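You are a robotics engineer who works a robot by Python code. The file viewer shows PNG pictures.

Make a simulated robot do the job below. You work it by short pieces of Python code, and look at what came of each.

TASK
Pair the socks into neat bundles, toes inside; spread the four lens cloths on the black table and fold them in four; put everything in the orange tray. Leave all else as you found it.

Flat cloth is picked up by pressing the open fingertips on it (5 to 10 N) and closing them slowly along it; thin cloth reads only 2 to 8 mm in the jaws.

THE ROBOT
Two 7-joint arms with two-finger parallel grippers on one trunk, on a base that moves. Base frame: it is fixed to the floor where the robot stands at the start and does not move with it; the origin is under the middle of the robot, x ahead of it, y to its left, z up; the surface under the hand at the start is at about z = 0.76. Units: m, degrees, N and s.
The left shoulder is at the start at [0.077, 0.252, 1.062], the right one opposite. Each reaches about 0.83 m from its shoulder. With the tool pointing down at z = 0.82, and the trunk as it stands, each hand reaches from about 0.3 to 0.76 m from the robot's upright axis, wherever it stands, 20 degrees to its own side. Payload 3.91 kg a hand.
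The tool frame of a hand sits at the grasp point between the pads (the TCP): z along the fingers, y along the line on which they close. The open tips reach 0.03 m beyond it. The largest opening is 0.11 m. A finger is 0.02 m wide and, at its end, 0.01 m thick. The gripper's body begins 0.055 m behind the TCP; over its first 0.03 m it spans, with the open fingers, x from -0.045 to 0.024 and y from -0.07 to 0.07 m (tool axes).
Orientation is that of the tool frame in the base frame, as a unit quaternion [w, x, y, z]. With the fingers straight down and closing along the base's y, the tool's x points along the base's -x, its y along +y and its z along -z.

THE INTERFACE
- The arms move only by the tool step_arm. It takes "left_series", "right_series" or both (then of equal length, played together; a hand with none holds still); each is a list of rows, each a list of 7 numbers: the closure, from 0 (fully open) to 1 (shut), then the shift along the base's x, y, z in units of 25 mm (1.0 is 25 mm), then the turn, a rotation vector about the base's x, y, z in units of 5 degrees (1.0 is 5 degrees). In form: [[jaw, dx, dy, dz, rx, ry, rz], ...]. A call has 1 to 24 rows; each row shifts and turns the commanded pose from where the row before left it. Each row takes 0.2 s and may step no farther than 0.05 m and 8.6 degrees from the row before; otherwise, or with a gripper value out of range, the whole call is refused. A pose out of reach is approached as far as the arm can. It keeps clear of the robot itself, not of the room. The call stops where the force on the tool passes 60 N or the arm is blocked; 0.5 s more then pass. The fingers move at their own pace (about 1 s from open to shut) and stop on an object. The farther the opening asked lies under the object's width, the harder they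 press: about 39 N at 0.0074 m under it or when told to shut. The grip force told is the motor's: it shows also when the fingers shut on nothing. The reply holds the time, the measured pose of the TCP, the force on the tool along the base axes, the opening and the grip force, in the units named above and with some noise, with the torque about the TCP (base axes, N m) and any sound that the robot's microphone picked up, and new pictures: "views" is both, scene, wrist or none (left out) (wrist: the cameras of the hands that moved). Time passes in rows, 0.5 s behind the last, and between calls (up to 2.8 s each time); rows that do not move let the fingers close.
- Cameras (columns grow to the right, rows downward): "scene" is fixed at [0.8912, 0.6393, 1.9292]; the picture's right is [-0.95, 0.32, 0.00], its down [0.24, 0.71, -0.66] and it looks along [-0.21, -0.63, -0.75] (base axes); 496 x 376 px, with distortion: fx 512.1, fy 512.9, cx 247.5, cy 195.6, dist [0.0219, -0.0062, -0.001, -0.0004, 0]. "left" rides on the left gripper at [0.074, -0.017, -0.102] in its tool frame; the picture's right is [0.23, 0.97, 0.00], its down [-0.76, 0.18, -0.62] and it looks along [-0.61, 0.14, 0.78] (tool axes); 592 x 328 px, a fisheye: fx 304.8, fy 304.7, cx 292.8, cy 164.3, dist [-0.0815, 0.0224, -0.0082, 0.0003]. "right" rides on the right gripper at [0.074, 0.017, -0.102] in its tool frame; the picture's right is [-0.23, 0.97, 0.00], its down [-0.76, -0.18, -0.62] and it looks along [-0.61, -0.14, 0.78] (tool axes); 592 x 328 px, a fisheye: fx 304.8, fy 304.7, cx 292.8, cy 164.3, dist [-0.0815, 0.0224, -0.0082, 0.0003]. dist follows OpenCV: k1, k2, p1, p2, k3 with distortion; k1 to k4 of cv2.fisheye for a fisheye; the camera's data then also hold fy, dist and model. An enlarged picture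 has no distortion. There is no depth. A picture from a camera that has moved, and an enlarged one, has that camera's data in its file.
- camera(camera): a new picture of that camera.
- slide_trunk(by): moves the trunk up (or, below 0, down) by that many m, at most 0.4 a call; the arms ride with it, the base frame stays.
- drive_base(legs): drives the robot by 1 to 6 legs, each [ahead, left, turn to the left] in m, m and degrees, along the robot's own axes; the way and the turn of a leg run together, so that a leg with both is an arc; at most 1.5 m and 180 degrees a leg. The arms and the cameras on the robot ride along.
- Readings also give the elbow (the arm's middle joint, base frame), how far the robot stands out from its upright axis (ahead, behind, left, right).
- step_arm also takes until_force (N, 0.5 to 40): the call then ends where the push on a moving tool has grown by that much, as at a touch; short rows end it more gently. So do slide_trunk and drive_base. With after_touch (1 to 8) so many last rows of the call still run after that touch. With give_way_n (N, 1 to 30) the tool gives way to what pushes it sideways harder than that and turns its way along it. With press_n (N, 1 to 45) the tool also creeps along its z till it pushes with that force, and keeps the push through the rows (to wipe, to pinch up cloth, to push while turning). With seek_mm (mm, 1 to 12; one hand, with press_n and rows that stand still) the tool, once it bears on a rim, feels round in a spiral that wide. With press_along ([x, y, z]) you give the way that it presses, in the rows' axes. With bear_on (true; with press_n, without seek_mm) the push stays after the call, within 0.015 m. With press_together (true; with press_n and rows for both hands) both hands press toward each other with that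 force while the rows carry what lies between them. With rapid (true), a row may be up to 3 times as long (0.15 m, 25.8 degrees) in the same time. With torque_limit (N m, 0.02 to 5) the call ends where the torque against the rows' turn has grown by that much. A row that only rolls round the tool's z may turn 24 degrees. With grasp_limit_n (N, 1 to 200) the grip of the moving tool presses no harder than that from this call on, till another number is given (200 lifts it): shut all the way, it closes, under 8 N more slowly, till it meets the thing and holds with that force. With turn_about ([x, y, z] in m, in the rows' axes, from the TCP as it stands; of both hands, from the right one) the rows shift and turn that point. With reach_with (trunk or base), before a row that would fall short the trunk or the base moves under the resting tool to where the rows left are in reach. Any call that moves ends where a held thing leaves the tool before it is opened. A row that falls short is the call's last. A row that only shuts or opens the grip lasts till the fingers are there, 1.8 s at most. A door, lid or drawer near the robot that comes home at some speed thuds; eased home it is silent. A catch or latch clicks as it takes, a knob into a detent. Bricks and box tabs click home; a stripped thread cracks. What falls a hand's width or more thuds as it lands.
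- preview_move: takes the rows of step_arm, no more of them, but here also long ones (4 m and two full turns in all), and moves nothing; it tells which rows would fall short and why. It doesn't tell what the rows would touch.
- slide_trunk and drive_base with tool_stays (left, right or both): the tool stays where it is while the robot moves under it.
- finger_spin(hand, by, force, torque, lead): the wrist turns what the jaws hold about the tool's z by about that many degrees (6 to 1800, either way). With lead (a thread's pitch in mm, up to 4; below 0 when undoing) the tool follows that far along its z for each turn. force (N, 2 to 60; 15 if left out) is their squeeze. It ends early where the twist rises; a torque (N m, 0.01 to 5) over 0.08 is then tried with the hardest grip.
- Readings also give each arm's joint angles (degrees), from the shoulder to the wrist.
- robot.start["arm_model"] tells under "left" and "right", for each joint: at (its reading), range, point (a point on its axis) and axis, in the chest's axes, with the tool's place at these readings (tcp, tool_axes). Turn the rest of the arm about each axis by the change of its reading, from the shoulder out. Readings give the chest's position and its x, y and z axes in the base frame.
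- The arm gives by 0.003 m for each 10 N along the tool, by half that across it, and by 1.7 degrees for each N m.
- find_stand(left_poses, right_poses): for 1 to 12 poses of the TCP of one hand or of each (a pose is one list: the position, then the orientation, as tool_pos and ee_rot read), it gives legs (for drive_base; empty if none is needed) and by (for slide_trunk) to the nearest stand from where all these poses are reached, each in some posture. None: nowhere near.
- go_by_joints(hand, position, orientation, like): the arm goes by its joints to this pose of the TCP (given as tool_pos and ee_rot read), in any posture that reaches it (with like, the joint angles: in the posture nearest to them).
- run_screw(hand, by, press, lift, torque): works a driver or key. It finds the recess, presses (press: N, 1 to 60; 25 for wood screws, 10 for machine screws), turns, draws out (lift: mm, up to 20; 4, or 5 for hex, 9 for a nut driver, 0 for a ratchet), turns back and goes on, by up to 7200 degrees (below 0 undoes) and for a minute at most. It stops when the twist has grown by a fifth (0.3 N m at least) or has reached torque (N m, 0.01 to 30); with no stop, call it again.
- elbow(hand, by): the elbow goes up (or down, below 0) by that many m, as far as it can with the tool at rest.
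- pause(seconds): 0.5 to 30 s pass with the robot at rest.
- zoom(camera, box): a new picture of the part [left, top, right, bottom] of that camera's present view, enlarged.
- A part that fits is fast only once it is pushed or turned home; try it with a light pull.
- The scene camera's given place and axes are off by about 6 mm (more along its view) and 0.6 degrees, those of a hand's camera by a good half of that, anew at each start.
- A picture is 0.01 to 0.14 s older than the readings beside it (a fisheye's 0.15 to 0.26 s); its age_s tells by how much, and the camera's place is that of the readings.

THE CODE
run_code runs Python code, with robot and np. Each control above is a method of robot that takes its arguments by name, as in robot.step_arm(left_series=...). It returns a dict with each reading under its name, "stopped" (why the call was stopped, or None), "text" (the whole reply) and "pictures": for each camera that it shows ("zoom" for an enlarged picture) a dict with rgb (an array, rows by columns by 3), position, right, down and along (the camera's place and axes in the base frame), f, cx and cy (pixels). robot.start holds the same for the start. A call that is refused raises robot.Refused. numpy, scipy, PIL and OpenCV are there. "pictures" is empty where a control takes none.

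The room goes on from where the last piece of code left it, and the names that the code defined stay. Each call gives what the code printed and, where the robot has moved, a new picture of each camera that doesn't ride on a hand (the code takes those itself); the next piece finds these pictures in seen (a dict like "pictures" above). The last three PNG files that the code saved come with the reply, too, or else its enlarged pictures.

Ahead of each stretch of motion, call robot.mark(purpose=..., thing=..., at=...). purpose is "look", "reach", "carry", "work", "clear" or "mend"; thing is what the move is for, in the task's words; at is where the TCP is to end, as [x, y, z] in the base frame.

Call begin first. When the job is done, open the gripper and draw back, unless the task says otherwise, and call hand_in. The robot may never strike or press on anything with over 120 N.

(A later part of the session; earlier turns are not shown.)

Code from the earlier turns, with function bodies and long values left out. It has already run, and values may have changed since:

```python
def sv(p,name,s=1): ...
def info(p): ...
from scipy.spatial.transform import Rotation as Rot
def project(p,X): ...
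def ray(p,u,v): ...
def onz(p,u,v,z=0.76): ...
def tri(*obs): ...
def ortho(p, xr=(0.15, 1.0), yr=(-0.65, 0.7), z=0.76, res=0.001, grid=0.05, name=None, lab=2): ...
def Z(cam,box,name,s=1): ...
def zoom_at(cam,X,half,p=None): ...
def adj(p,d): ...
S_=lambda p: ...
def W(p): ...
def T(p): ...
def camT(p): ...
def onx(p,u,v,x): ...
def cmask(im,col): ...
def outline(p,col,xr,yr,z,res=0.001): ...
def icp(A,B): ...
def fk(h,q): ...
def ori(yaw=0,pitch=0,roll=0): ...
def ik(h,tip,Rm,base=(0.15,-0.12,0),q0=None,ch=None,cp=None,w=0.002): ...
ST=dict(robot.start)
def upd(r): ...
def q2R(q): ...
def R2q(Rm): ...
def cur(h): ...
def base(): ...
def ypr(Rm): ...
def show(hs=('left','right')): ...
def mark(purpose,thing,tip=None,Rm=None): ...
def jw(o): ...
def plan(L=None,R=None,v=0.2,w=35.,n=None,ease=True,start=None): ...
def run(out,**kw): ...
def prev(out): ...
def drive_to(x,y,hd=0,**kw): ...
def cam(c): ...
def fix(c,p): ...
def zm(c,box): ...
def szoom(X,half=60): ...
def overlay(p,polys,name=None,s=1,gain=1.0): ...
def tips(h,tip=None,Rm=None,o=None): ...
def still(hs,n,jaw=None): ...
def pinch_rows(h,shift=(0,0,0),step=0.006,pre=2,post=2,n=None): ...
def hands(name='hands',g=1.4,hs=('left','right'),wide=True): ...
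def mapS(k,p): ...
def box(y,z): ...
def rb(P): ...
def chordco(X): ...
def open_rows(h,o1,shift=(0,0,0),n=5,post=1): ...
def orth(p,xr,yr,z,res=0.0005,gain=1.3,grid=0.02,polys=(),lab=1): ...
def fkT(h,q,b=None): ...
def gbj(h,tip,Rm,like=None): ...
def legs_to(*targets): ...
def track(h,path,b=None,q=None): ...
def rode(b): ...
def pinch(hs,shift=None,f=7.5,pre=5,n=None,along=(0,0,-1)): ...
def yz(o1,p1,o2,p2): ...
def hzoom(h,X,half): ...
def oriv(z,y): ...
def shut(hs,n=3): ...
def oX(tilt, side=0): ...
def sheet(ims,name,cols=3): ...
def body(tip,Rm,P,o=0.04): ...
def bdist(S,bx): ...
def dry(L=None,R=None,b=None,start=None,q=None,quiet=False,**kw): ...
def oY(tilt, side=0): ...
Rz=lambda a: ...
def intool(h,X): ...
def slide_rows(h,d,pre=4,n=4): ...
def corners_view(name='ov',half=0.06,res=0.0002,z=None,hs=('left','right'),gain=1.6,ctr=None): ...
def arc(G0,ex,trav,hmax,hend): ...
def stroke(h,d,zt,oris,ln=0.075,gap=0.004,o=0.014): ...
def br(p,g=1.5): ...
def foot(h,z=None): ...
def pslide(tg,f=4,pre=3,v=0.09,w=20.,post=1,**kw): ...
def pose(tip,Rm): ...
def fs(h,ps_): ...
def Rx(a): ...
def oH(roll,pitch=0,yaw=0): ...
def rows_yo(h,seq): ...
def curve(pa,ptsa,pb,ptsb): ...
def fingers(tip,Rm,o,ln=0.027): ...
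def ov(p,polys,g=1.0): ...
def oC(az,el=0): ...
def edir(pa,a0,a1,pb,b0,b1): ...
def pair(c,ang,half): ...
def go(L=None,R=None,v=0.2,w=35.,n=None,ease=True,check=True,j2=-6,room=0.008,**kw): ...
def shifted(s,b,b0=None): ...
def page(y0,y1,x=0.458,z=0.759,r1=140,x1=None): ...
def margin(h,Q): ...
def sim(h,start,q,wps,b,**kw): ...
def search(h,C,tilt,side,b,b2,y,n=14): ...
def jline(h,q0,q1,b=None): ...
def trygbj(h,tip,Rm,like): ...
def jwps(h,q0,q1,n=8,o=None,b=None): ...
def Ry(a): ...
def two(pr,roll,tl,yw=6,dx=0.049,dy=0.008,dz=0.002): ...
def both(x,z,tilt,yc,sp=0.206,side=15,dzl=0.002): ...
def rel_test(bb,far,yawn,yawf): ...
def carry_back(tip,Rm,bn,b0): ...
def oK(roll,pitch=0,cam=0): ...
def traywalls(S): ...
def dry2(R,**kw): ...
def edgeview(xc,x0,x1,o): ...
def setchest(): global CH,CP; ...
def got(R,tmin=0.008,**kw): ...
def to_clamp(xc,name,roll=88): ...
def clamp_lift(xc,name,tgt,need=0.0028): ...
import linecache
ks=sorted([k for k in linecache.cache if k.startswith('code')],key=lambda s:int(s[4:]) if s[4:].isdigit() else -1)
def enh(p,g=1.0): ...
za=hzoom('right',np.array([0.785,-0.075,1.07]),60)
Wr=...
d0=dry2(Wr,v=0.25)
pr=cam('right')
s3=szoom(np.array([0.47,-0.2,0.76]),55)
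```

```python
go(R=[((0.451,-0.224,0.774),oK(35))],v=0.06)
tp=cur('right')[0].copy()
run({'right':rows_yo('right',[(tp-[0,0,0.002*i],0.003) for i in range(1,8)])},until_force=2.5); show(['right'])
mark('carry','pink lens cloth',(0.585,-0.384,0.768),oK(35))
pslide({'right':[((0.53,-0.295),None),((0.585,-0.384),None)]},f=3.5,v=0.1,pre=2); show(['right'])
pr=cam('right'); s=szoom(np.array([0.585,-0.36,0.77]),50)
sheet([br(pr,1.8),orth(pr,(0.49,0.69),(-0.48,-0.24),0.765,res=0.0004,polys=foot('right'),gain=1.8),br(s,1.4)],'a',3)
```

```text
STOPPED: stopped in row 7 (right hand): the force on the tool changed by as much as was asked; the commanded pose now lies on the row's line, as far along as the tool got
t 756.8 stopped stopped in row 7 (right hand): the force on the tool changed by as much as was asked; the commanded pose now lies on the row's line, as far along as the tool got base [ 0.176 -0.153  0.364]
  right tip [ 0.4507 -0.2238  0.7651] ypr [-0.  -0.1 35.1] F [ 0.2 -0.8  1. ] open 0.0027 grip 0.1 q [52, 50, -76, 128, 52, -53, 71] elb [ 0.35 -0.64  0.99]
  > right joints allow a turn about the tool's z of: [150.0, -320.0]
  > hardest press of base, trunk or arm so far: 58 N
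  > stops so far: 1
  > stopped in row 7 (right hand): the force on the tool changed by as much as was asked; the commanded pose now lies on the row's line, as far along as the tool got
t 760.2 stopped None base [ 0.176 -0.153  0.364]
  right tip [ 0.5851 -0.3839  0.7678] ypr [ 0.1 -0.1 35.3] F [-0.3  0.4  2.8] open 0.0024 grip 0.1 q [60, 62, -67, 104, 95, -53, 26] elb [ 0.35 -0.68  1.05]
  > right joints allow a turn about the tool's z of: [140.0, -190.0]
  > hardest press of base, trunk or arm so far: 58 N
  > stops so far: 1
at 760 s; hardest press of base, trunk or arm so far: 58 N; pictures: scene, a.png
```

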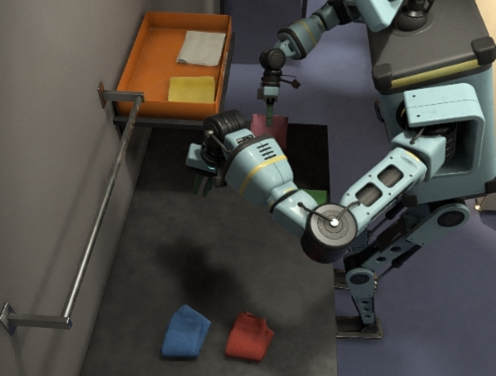

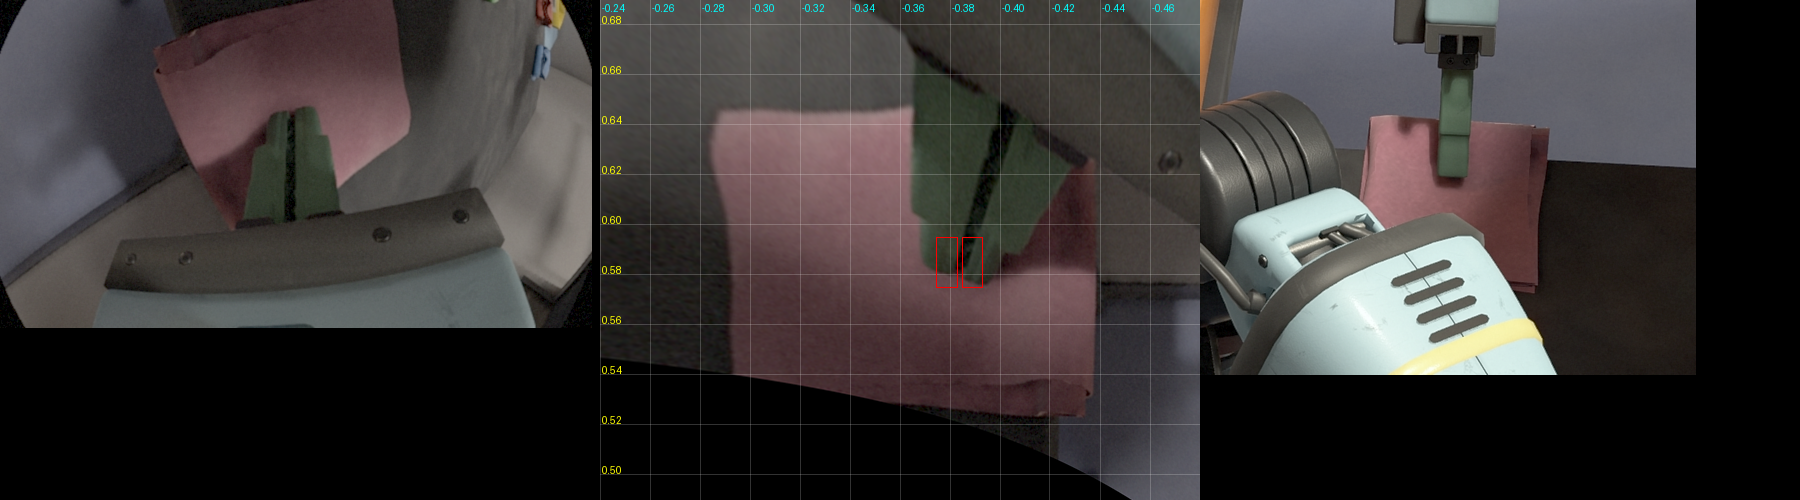

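```python
to_clamp(0.585,'pink lens cloth')
z,I=edgeview(0.585,0.524,0.645,0.05); s=szoom(np.array([0.585,-0.40,0.77]),45); sheet([I,br(s,1.5).resize((783,592))],'a',2)
```

```text
t 763.0 stopped None base [ 0.176 -0.153  0.364]
  right tip [ 0.5844 -0.4247  0.7605] ypr [-0.4  0.1 87.6] F [-0.1  0.1  0.2] open 0.0497 grip 0.2 q [40, 42, -38, 54, 143, -90, -32] elb [ 0.33 -0.61  0.95]
  > right joints allow a turn about the tool's z of: [210.0, -150.0]
  > hardest press of base, trunk or arm so far: 58 N
  > stops so far: 1
at 763 s; hardest press of base, trunk or arm so far: 58 N; pictures: scene, a.png
```

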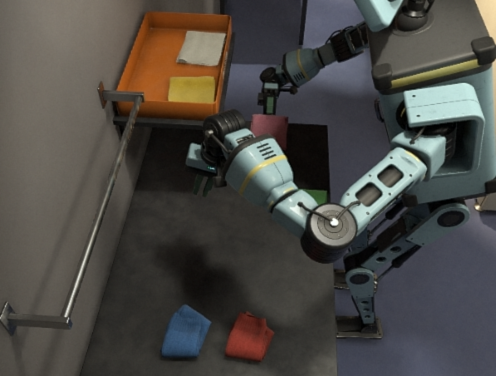

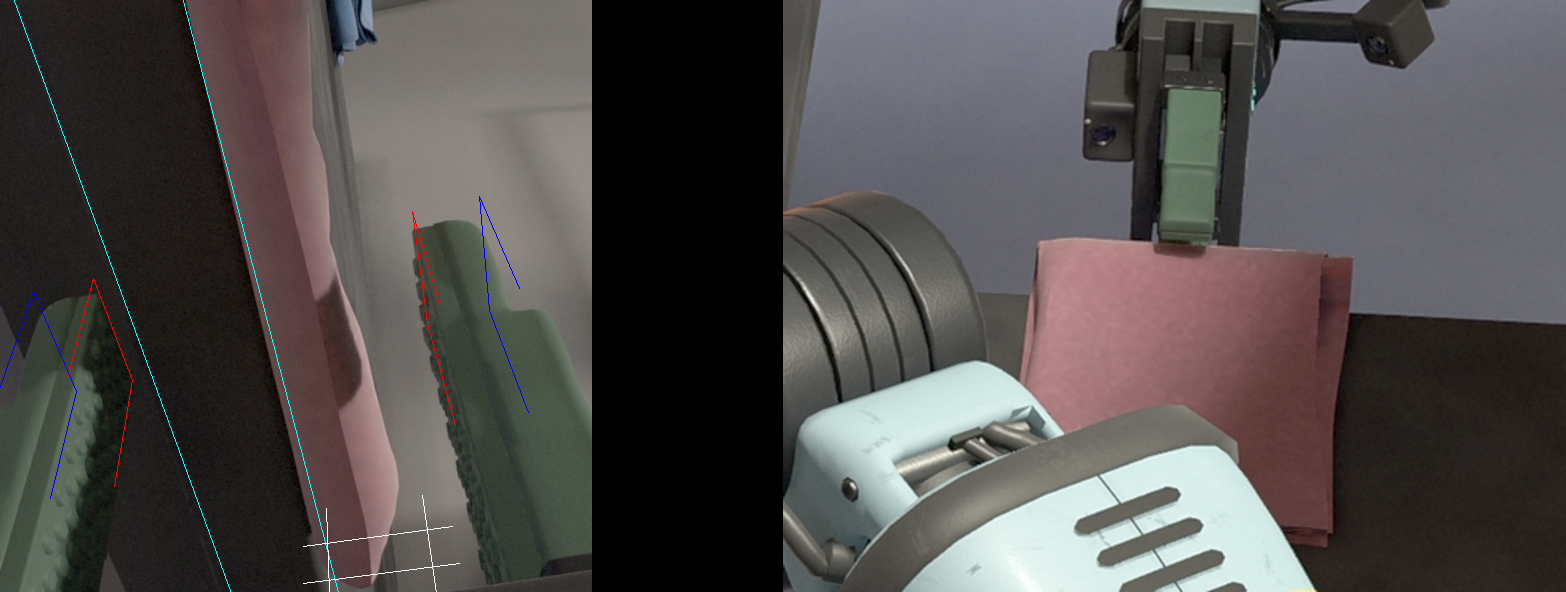

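```python
if clamp_lift(0.585,'pink lens cloth',(0.795,-0.414,1.095)):
    W1=[((0.585,-0.42,0.81),oK(84)),((0.58,-0.385,0.92),oK(72)),((0.58,-0.36,1.10),oK(62)),((0.615,-0.33,1.26),oK(58)),((0.70,-0.295,1.29),oK(56)),((0.795,-0.281,1.28),oK(55))]
    d=dry2(W1,v=0.17); got(W1,v=0.17); show(['right'])
X=cur('right')[0]+[0,0.0,-0.12]; s=szoom(X,75); pr=cam('right'); z=hzoom('right',np.array([0.79,-0.29,1.12]),140)
sheet([br(z,1.4),br(s,1.2).resize((783,592)),orth(pr,(0.70,0.90),(-0.47,-0.19),1.07,res=0.0004,gain=1.3)],'a',3)
```

```text
t 764.7 stopped None base [ 0.176 -0.153  0.364]
  right tip [ 0.5855 -0.4231  0.7616] ypr [-0.3  0.1 87.7] F [-0.1 -0.3  0.1] open 0.003 grip 39.1 q [40, 42, -38, 54, 143, -90, -32] elb [ 0.33 -0.61  0.95]
  > right joints allow a turn about the tool's z of: [210.0, -150.0]
  > hardest press of base, trunk or arm so far: 58 N
  > stops so far: 1
right n 23 err 0.0001 min [36, 23, -49, 46, 113, -98, -32] max [118, 73, -33, 117, 144, -61, 61] elb [ 0.54 -0.51  1.24] {}
   hand-hand 0.394
   tray 0.075 q [118, 23, -49, 46, 113, -98, 38]
t 769.7 stopped None base [ 0.176 -0.153  0.364]
  right tip [ 0.7951 -0.2802  1.28  ] ypr [ 0.1 -0.  55.4] F [-0.3 -0.5 -0.4] open 0.003 grip 38.4 q [118, 22, -47, 46, 112, -98, 38] elb [ 0.54 -0.51  1.24]
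  > right joints allow a turn about the tool's z of: [140.0, -210.0]
  > hardest press of base, trunk or arm so far: 58 N
  > stops so far: 1
at 771 s; hardest press of base, trunk or arm so far: 58 N; pictures: scene, a.png
```

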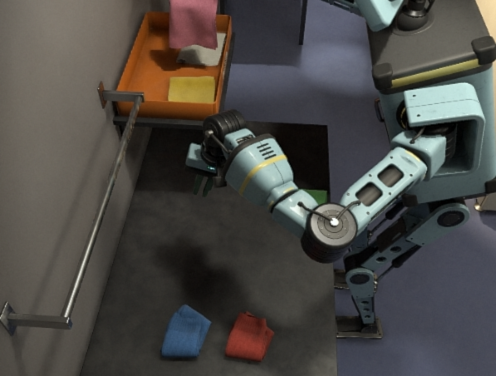

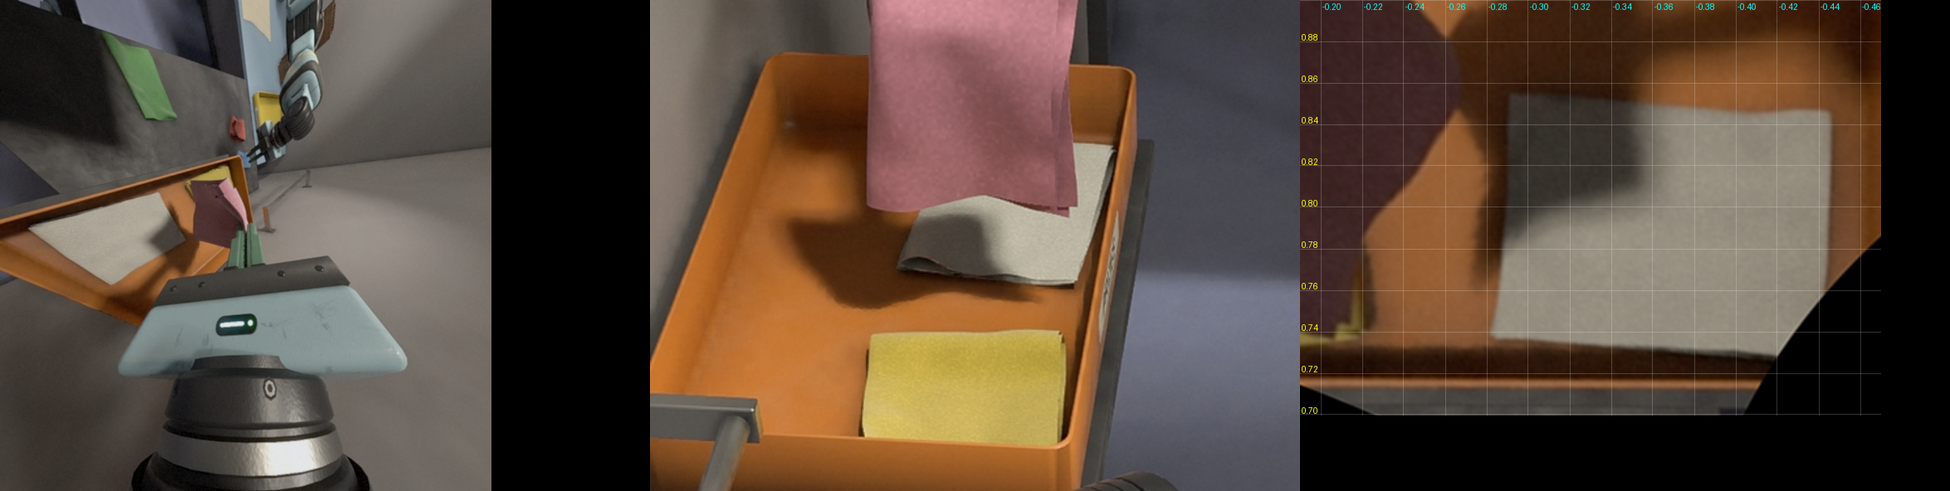

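```python
xb=0.795
W2=[((xb,-0.297,1.214),oK(53)),((xb,-0.327,1.192),oK(50)),((xb,-0.366,1.158),oK(42)),((xb,-0.397,1.128),oK(32)),((xb,-0.414,1.109),oK(25))]
got(W2,v=0.08,tmin=-0.005); show(['right'])
X=np.array([xb,-0.37,1.08]); s=szoom(X,55); z=hzoom('right',X,140)
sheet([br(z,1.4),br(s,1.2).resize((783,592))],'a',2)
```

```text
t 774.6 stopped None base [ 0.176 -0.153  0.364]
  right tip [ 0.7946 -0.4147  1.1087] ypr [ 0.   0.  24.8] F [-0.  -0.2 -0.2] open 0.003 grip 38.9 q [111, 35, -61, 58, 97, -104, 27] elb [ 0.51 -0.57  1.2 ]
  > right joints allow a turn about the tool's z of: [140.0, -190.0]
  > hardest press of base, trunk or arm so far: 58 N
  > stops so far: 1
at 775 s; hardest press of base, trunk or arm so far: 58 N; pictures: scene, a.png
```

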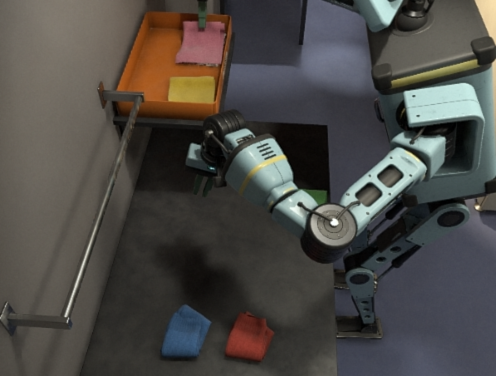

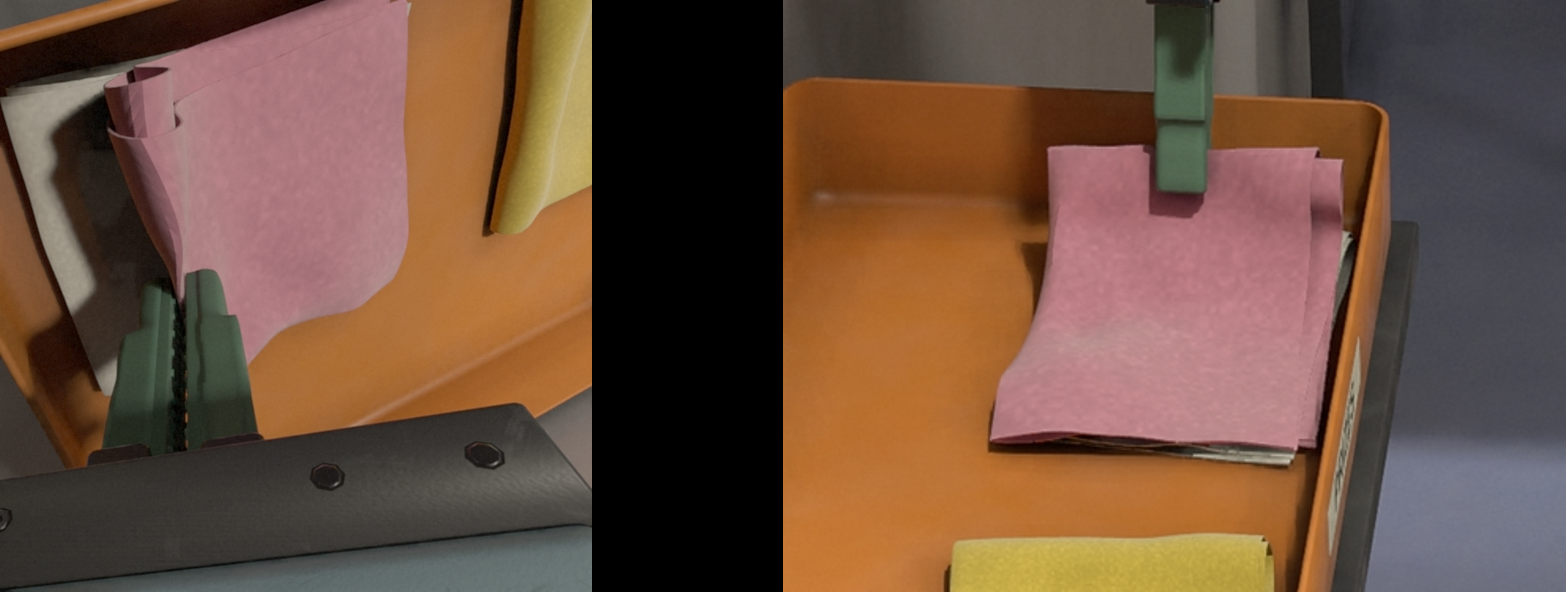

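```python
got([((xb,-0.419,1.090),oK(24))],v=0.04,tmin=-0.025,until_force=3); show(['right'])
tp=cur('right')[0].copy()
mark('clear','pink lens cloth',(0.76,-0.37,1.17),oK(24))
run({'right':rows_yo('right',[(tp+[0,0,0.001],0.012)]*3)})
got([(tp+[0,-0.006,0.012],oK(23),0.012),(tp+[0,-0.013,0.034],oK(21),0.012),((xb,-0.415,1.15),oK(20),0.012),((0.775,-0.38,1.175),oK(24),0.012)],v=0.09,tmin=-0.025); show(['right'])
s=szoom(np.array([0.82,-0.28,1.07]),65); pr=cam('right')
sheet([br(s,1.2).resize((783,592)),orth(pr,(0.70,0.90),(-0.48,-0.19),1.075,res=0.0004,gain=1.3)],'a',2)
```

```text
t 776.4 stopped None base [ 0.176 -0.153  0.364]
  right tip [ 0.795  -0.4196  1.0906] ypr [-0.   0.1 23.8] F [ 0.   0.2 -0.3] open 0.003 grip 39.1 q [109, 36, -61, 59, 96, -102, 26] elb [ 0.51 -0.58  1.19]
  > right joints allow a turn about the tool's z of: [140.0, -190.0]
  > hardest press of base, trunk or arm so far: 58 N
  > stops so far: 1
t 779.5 stopped None base [ 0.176 -0.153  0.364]
  right tip [ 0.7754 -0.3808  1.175 ] ypr [-0.1  0.2 23.9] F [-0.2  0.2 -0.2] open 0.0119 grip 0.0 q [117, 32, -60, 60, 99, -108, 35] elb [ 0.52 -0.56  1.23]
  > right joints allow a turn about the tool's z of: [140.0, -200.0]
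  > hardest press of base, trunk or arm so far: 58 N
  > stops so far: 1
at 780 s; hardest press of base, trunk or arm so far: 58 N; pictures: scene, a.png
```

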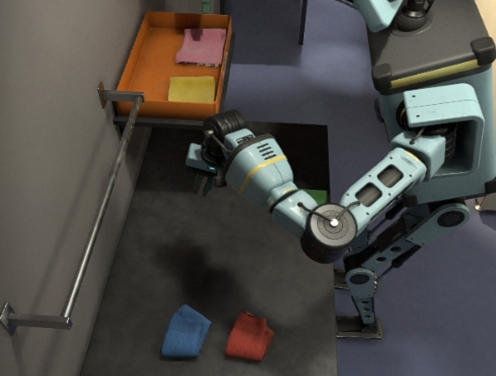

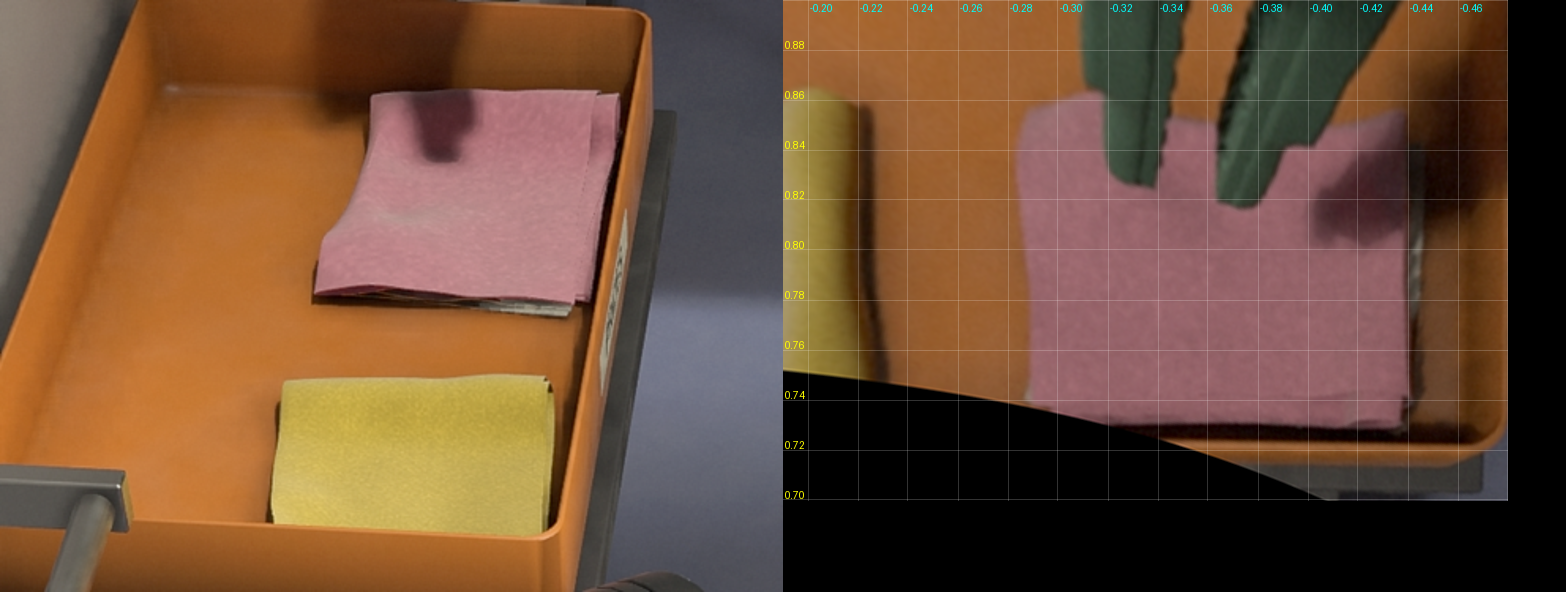

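```python
Wr=[((0.67,-0.33,1.18),oK(30),0.006),((0.575,-0.25,1.08),oK(35),0.003),((0.49,-0.10,0.88),oK(35),0.003),((0.472,-0.056,0.803),oK(35),0.003)]
d=dry2(Wr,v=0.25); d=dry2([((0.472,-0.056,0.77),oK(35)),((0.585,-0.385,0.77),oK(35))],**d)
mark('reach','green lens cloth',(0.472,-0.056,0.77),oK(35))
got(Wr,v=0.25); show(['right'])
pr=cam('right')
sheet([orth(pr,(0.36,0.58),(-0.16,0.08),0.765,res=0.0004,polys=foot('right'),gain=1.5),br(pr,1.5)],'a',2)
```

```text
right n 16 err 0.0 min [69, 20, -87, 60, 47, -108, 35] max [117, 48, -53, 132, 111, -62, 94] elb [ 0.47 -0.49  0.97] {}
   hand-hand 0.251
   tray 0.084 q [69, 20, -87, 117, 47, -62, 93]
right n 15 err 0.0001 min [66, 20, -88, 104, 45, -62, 25] max [74, 64, -85, 118, 100, -43, 93] elb [ 0.37 -0.69  1.08] {}
   hand-hand 0.262
   tray 0.095 q [74, 64, -85, 104, 100, -46, 25]
t 783.2 stopped None base [ 0.176 -0.153  0.364]
  right tip [ 0.4713 -0.0558  0.8021] ypr [ 0.   0.2 35. ] F [ 0.1 -0.6  0.3] open 0.0035 grip 0.0 q [71, 20, -89, 117, 47, -60, 95] elb [ 0.47 -0.49  0.98]
  > right joints allow a turn about the tool's z of: [120.0, -360.0]
  > hardest press of base, trunk or arm so far: 58 N
  > stops so far: 1
at 783 s; hardest press of base, trunk or arm so far: 58 N; pictures: scene, a.png
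```

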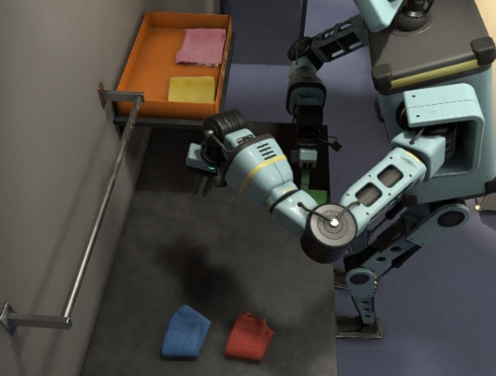

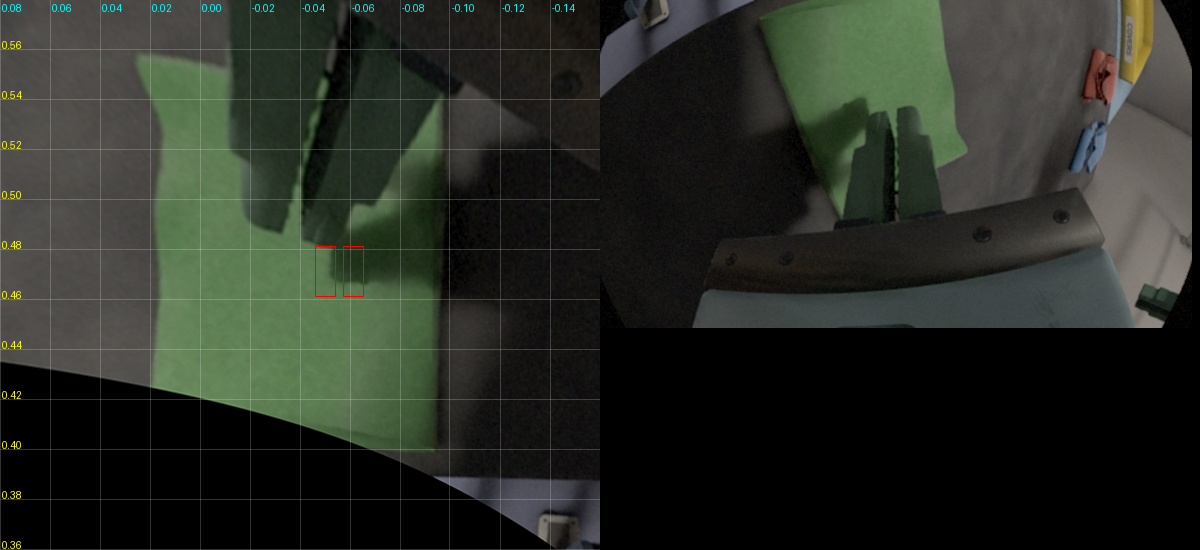

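```python
go(R=[((0.477,-0.045,0.774),oK(35))],v=0.06)
tp=cur('right')[0].copy()
run({'right':rows_yo('right',[(tp-[0,0,0.002*i],0.003) for i in range(1,8)])},until_force=2.5); show(['right'])
mark('carry','green lens cloth',(0.585,-0.385,0.768),oK(35))
pslide({'right':[((0.545,-0.22),None),((0.585,-0.385),None)]},f=3.5,v=0.11,pre=2); show(['right'])
pr=cam('right'); s=szoom(np.array([0.585,-0.36,0.77]),50)
sheet([br(pr,1.8),orth(pr,(0.48,0.69),(-0.48,-0.24),0.765,res=0.0004,polys=foot('right'),gain=1.5),br(s,1.4)],'a',3)
```

```text
STOPPED: stopped in row 7 (right hand): the force on the tool changed by as much as was asked; the commanded pose now lies on the row's line, as far along as the tool got
t 786.6 stopped stopped in row 7 (right hand): the force on the tool changed by as much as was asked; the commanded pose now lies on the row's line, as far along as the tool got base [ 0.176 -0.153  0.364]
  right tip [ 0.4768 -0.0446  0.7659] ypr [ 0.1  0.1 35. ] F [ 0.2 -0.4  1.5] open 0.0035 grip 0.0 q [69, 18, -91, 110, 46, -55, 93] elb [ 0.47 -0.48  0.96]
  > right joints allow a turn about the tool's z of: [120.0, -360.0]
  > hardest press of base, trunk or arm so far: 58 N
  > stops so far: 1
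  > stopped in row 7 (right hand): the force on the tool changed by as much as was asked; the commanded pose now lies on the row's line, as far along as the tool got
t 791.2 stopped None base [ 0.176 -0.153  0.364]
  right tip [ 0.5852 -0.3843  0.7681] ypr [ 0.2 -0.2 35.4] F [0.2 1.  4.3] open 0.0032 grip 0.1 q [72, 63, -82, 103, 100, -47, 24] elb [ 0.37 -0.69  1.08]
  > right joints allow a turn about the tool's z of: [150.0, -190.0]
  > hardest press of base, trunk or arm so far: 58 N
  > stops so far: 1
at 791 s; hardest press of base, trunk or arm so far: 58 N; pictures: scene, a.png
```

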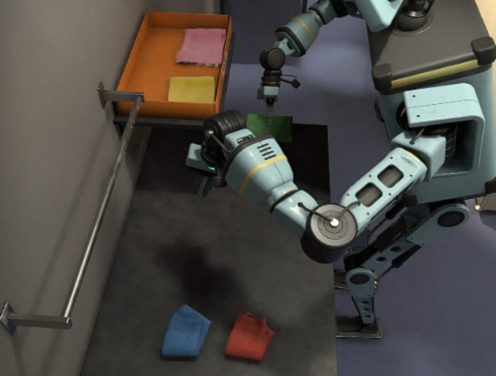

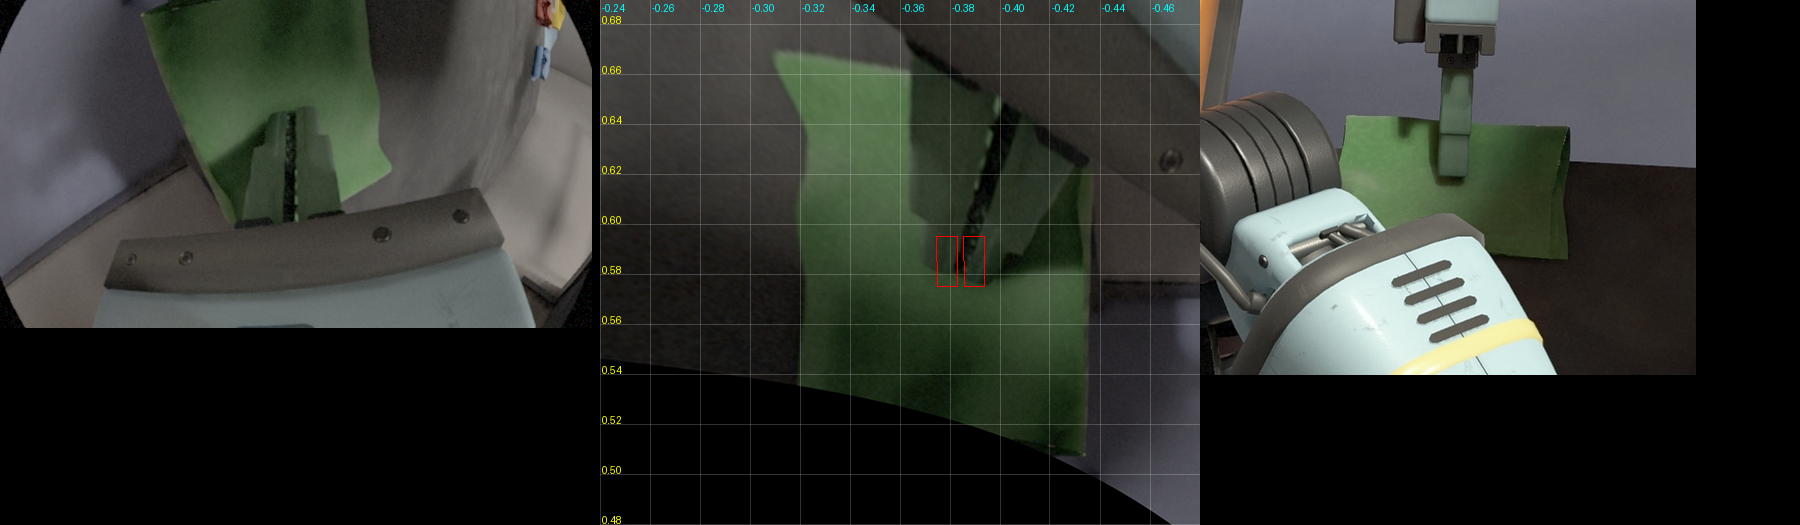

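```python
to_clamp(0.585,'green lens cloth')
z,I=edgeview(0.585,0.508,0.66,0.05); s=szoom(np.array([0.585,-0.40,0.77]),45); sheet([I,br(s,1.5).resize((783,592))],'a',2)
```

```text
t 794.2 stopped None base [ 0.176 -0.153  0.364]
  right tip [ 0.5846 -0.4248  0.7606] ypr [-0.4 -0.3 87.7] F [-0.4 -0.2  0.4] open 0.0505 grip 0.1 q [42, 44, -44, 54, 147, -89, -34] elb [ 0.34 -0.62  0.95]
  > right joints allow a turn about the tool's z of: [210.0, -150.0]
  > hardest press of base, trunk or arm so far: 58 N
  > stops so far: 1
at 794 s; hardest press of base, trunk or arm so far: 58 N; pictures: scene, a.png
```

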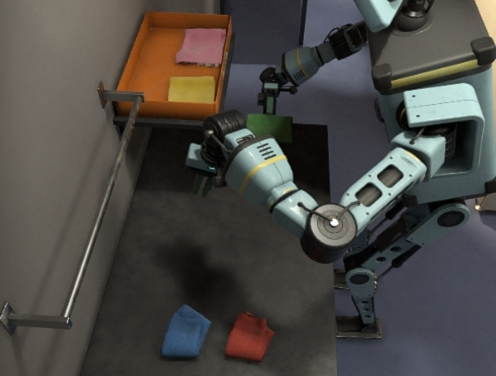

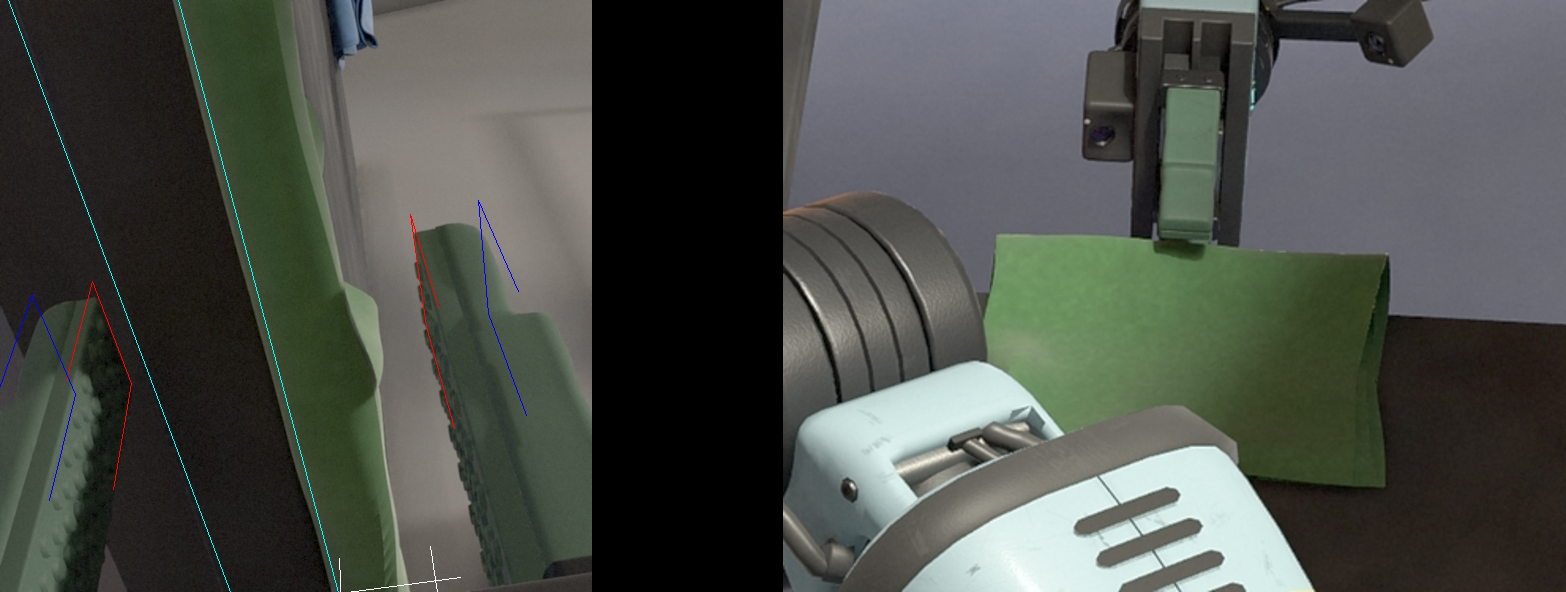

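```python
if clamp_lift(0.585,'green lens cloth',(0.803,-0.195,1.09)):
    W1=[((0.585,-0.42,0.81),oK(84)),((0.575,-0.375,0.92),oK(72)),((0.565,-0.32,1.10),oK(62)),((0.60,-0.26,1.235),oK(58)),((0.70,-0.18,1.265),oK(56)),((0.803,-0.115,1.25),oK(55))]
    d=dry2(W1,v=0.17); got(W1,v=0.17); show(['right'])
X=cur('right')[0]+[0,0.0,-0.10]; s=szoom(X,75); pr=cam('right'); z=hzoom('right',cur('right')[0]+[0,0,-0.08],120)
sheet([br(z,1.4),br(s,1.2).resize((783,592))],'a',2)
```

```text
t 795.9 stopped None base [ 0.176 -0.153  0.364]
  right tip [ 0.5854 -0.4229  0.7617] ypr [-0.3 -0.2 87.8] F [-0.  -0.4  0. ] open 0.01 grip 39.0 q [41, 43, -41, 54, 145, -89, -33] elb [ 0.34 -0.62  0.95]
  > right joints allow a turn about the tool's z of: [210.0, -150.0]
  > hardest press of base, trunk or arm so far: 58 N
  > stops so far: 1
right n 25 err 0.0001 min [38, 7, -55, 44, 111, -89, -33] max [118, 73, -38, 124, 146, -56, 68] elb [ 0.56 -0.42  1.24] {}
   hand-hand 0.253
   tray 0.083 q [118, 7, -55, 44, 111, -84, 42]
t 802.2 stopped None base [ 0.176 -0.153  0.364]
  right tip [ 0.8025 -0.1147  1.2493] ypr [ 0.4  0.1 54.9] F [-0.  -0.2  0.2] open 0.01 grip 38.9 q [117, 6, -52, 43, 108, -85, 42] elb [ 0.56 -0.42  1.24]
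  > right joints allow a turn about the tool's z of: [130.0, -210.0]
  > hardest press of base, trunk or arm so far: 58 N
  > stops so far: 1
at 804 s; hardest press of base, trunk or arm so far: 58 N; pictures: scene, a.png
```

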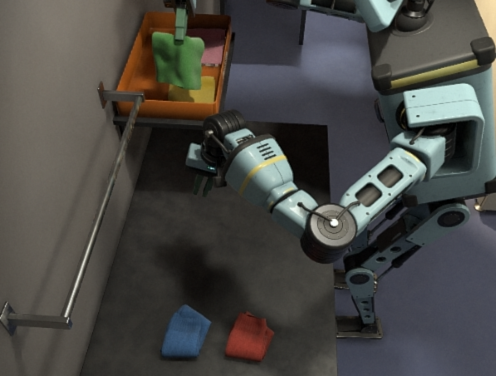

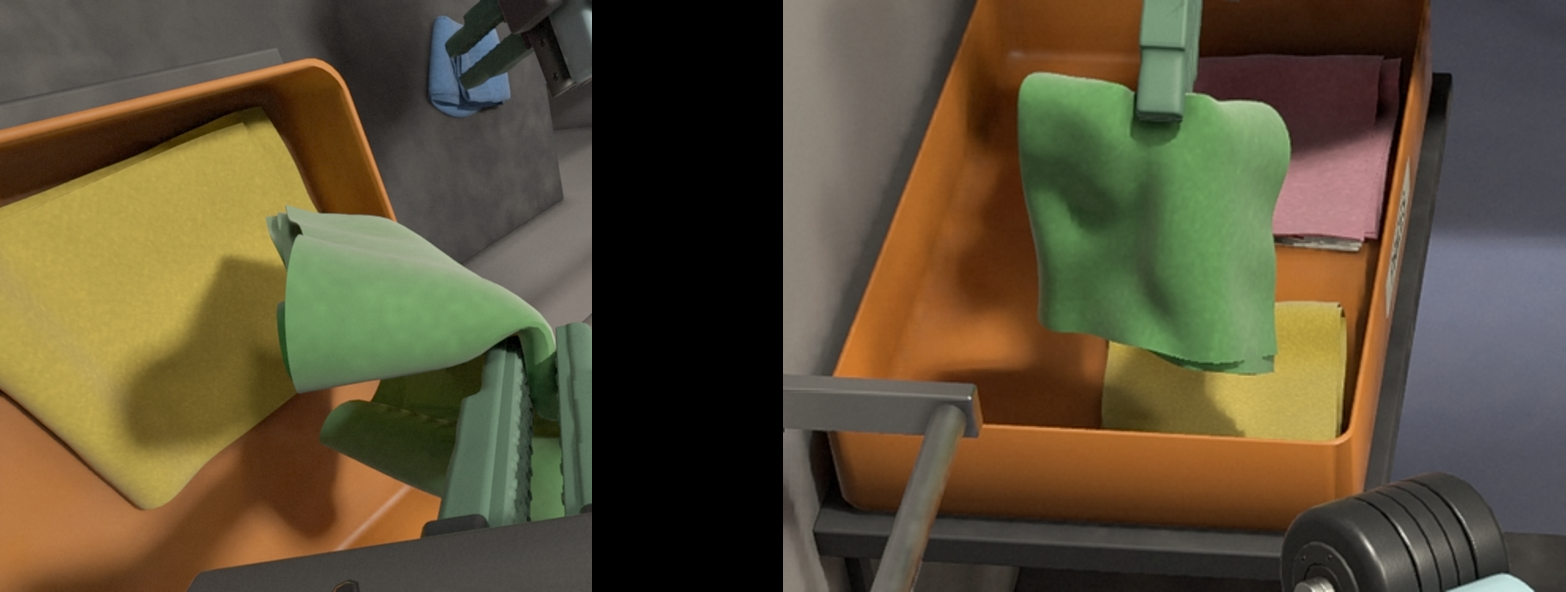

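```python
s=szoom(cur('right')[0]+[0,0,-0.06],42); pr=cam('right'); z=hzoom('right',cur('right')[0]+[0,-0.01,-0.05],80)
sheet([br(z,1.4).resize((800,800)),br(s,1.2).resize((1056,800))],'a',2)
pl=cam('left'); print(cur('left')[0],pl['position']); 
sheet([br(pr,1.4).resize((1184,656))],'b',1)
```

```text
[0.7331 0.1473 1.0095] [0.6756 0.2194 1.1301]
at 804 s; hardest press of base, trunk or arm so far: 58 N; pictures: a.png, b.png
```

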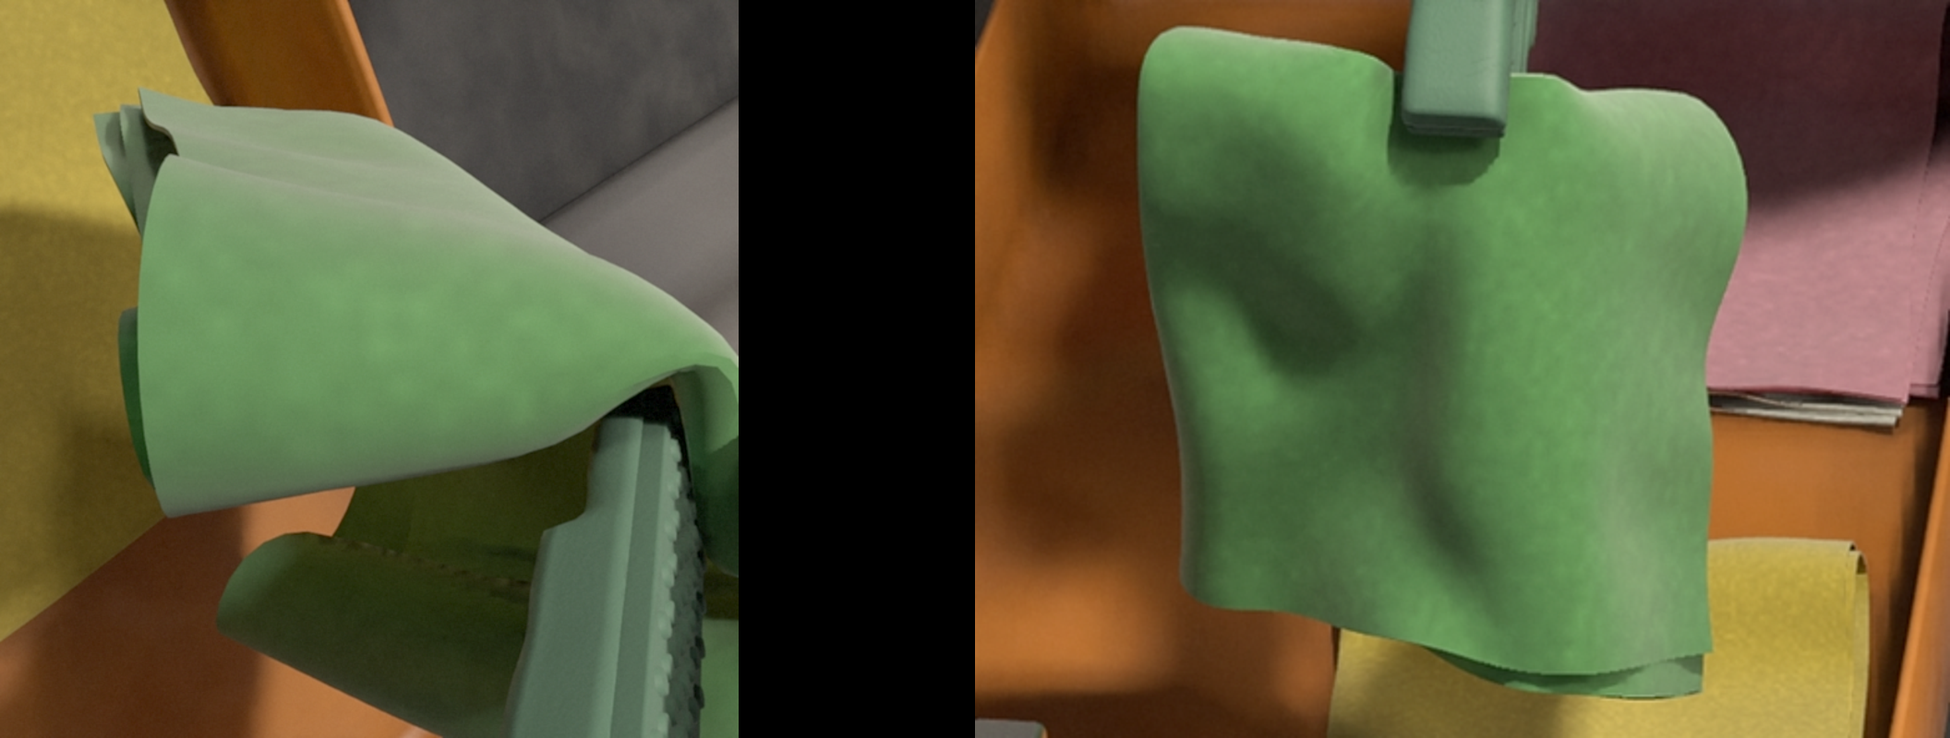

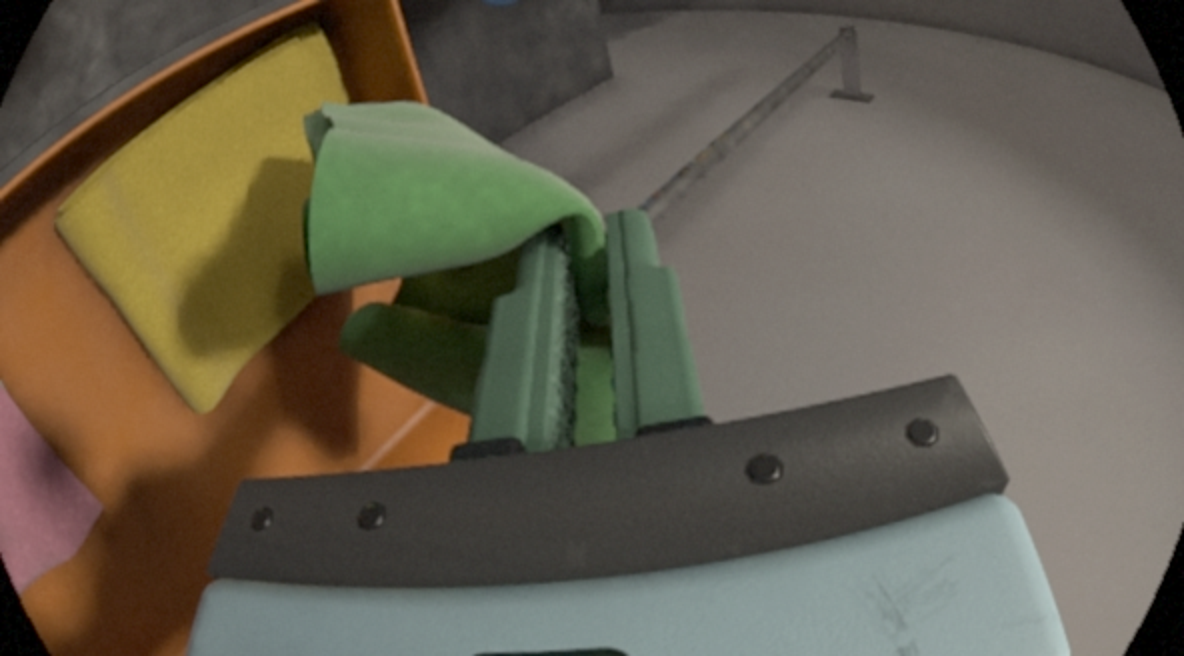

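```python
tp,Rm=cur('right'); g=tp-0.012*Rm[:,2]
def onsph(p,u,v,c,r):
    d=ray(p,u,v); d=d/np.linalg.norm(d); o=np.asarray(p['position']); b=d@(o-c); D=b*b-((o-c)@(o-c)-r*r)
    return [o+d*(-b+sg*np.sqrt(max(D,0))) for sg in(-1,1)],D
for nm,uv in(('near shoulder',(158,146.5)),('far shoulder',(171,170))):
    for r in(0.065,0.075):
        Xs,D=onsph(pr,*uv,g,r); print(nm,r,[(x-tp).round(3) for x in Xs],round(D,5))
k=1056/496/ (1) ; ks_=496/1056*(2112/1950)
sx=lambda u,v:((u-975)*2112/1950*496/1056, v*2112/1950*376/800)
hx=lambda u,v:(u*2112/1950*592/800,v*2112/1950*592/800)
print('near foot top layer',tri((z,*hx(141,90)),(s,*sx(1712,652))), 'tip',tp)
print('near foot bottom layer',tri((z,*hx(95,115)),(s,*sx(1701,692))))
print('far foot',tri((pr,200,146),(s,*sx(1190,597))))
```

```text
near shoulder 0.065 [array([-0.029, -0.065, -0.011]), array([-0.019, -0.058, -0.033])] 0.00016
near shoulder 0.075 [array([-0.04 , -0.073,  0.012]), array([-0.008, -0.05 , -0.056])] 0.00156
far shoulder 0.065 [array([-0.025, -0.07 ,  0.002]), array([-0.001, -0.055, -0.04 ])] 0.00063
far shoulder 0.075 [array([-0.034, -0.075,  0.019]), array([ 0.009, -0.05 , -0.056])] 0.00203
near foot top layer (array([ 0.757 , -0.1055,  1.1268]), [0.0026, 0.0026]) tip [ 0.8025 -0.1147  1.2493]
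near foot bottom layer (array([ 0.7603, -0.1087,  1.1132]), [0.0022, 0.0022])
far foot (array([ 0.8605, -0.1059,  1.1284]), [0.0096, 0.0096])
at 804 s; hardest press of base, trunk or arm so far: 58 N; pictures: none, as the robot has not moved
```

```python
b0=base(); xa=0.803
for by in(-0.03,0.03,0.09):
    b=(0.176,by,b0[2]); print('== base',b)
    q=np.array(ST['right_joint angles'],float)
    for yy in np.linspace(b0[1],by,8):
        Q,E,PP=track('right',(np.array([cur('right')[0]]*2),Rot.from_matrix([cur('right')[1]]*2)),(0.176,yy,b0[2]),q); q=Q[-1]
    st=dict(start={'right':cur('right'),'left':(cur('left')[0]+[0,by-b0[1],0],cur('left')[1])},q={'right':q,'left':np.array(ST['left_joint angles'],float)})
    d=dry2([((xa,-0.125,1.225),oK(0))],b=b,**st)
    d=dry2([((xa,-0.125,1.22),oK(-20))],b=b,**d)
    d=dry2([((xa,-0.11,1.18),oK(-10)),((xa,-0.15,1.14),oK(10)),((xa,-0.195,1.09),oK(45))],b=b,**d)
```

```text
== base (0.176, -0.03, np.float64(0.36401959842634923))
right n 10 err 0.0061 min [115, -10, -77, 8, 85, -113, 19] max [135, 20, -49, 49, 111, -93, 38] elb [ 0.53 -0.21  1.32] {}
   hand-hand 0.299
   tray 0.112 q [135, -10, -77, 8, 85, -113, 19]
right n 5 err 0.0265 min [135, -12, -95, 5, 84, -114, 18] max [136, -7, -77, 19, 91, -113, 25] elb [ 0.52 -0.2   1.32] {}
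   hand-hand 0.262
   tray 0.137 q [136, -9, -95, 19, 90, -114, 23]
right n 12 err 0.0265 min [101, -11, -95, 18, 73, -115, 23] max [136, 31, -54, 61, 107, -91, 38] elb [ 0.52 -0.43  1.15] {'shelf': -0.024}
   hand-hand 0.256
   tray 0.03 q [101, 31, -54, 61, 107, -91, 30]
== base (0.176, 0.03, np.float64(0.36401959842634923))
right n 10 err 0.0002 min [115, 3, -80, 24, 89, -115, 23] max [134, 24, -48, 47, 112, -98, 34] elb [ 0.53 -0.21  1.32] {}
   hand-hand 0.353
   tray 0.115 q [134, 3, -80, 24, 89, -115, 23]
right n 5 err 0.0035 min [134, -10, -110, 11, 89, -115, 14] max [136, 3, -80, 24, 98, -115, 23] elb [ 0.52 -0.13  1.31] {}
   hand-hand 0.316
   tray 0.137 q [136, -10, -110, 11, 98, -115, 14]
right n 12 err 0.0445 min [117, -13, -123, 2, 98, -115, -4] max [136, 13, -67, 11, 137, -109, 15] elb [ 0.56 -0.27  1.23] {'shelf': -0.024}
   hand-hand 0.31
   tray 0.031 q [117, 13, -67, 2, 111, -109, -4]
== base (0.176, 0.09, np.float64(0.36401959842634923))
right n 10 err 0.0001 min [117, 12, -82, 31, 91, -115, 21] max [134, 28, -48, 40, 113, -104, 28] elb [ 0.53 -0.2   1.31] {}
   hand-hand 0.394
   tray 0.123 q [134, 12, -82, 31, 91, -115, 21]
right n 5 err 0.0001 min [134, 4, -103, 30, 91, -115, 19] max [138, 12, -82, 31, 93, -115, 21] elb [ 0.53 -0.15  1.33] {}
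   hand-hand 0.372
   tray 0.137 q [138, 4, -103, 30, 93, -115, 19]
right n 12 err 0.0 min [112, 4, -103, 30, 93, -115, 12] max [138, 41, -77, 53, 126, -93, 30] elb [ 0.5  -0.36  1.19] {'shelf': -0.024}
   hand-hand 0.366
   tray 0.031 q [112, 41, -77, 48, 126, -93, 12]
at 804 s; hardest press of base, trunk or arm so far: 58 N; pictures: none, as the robot has not moved
```

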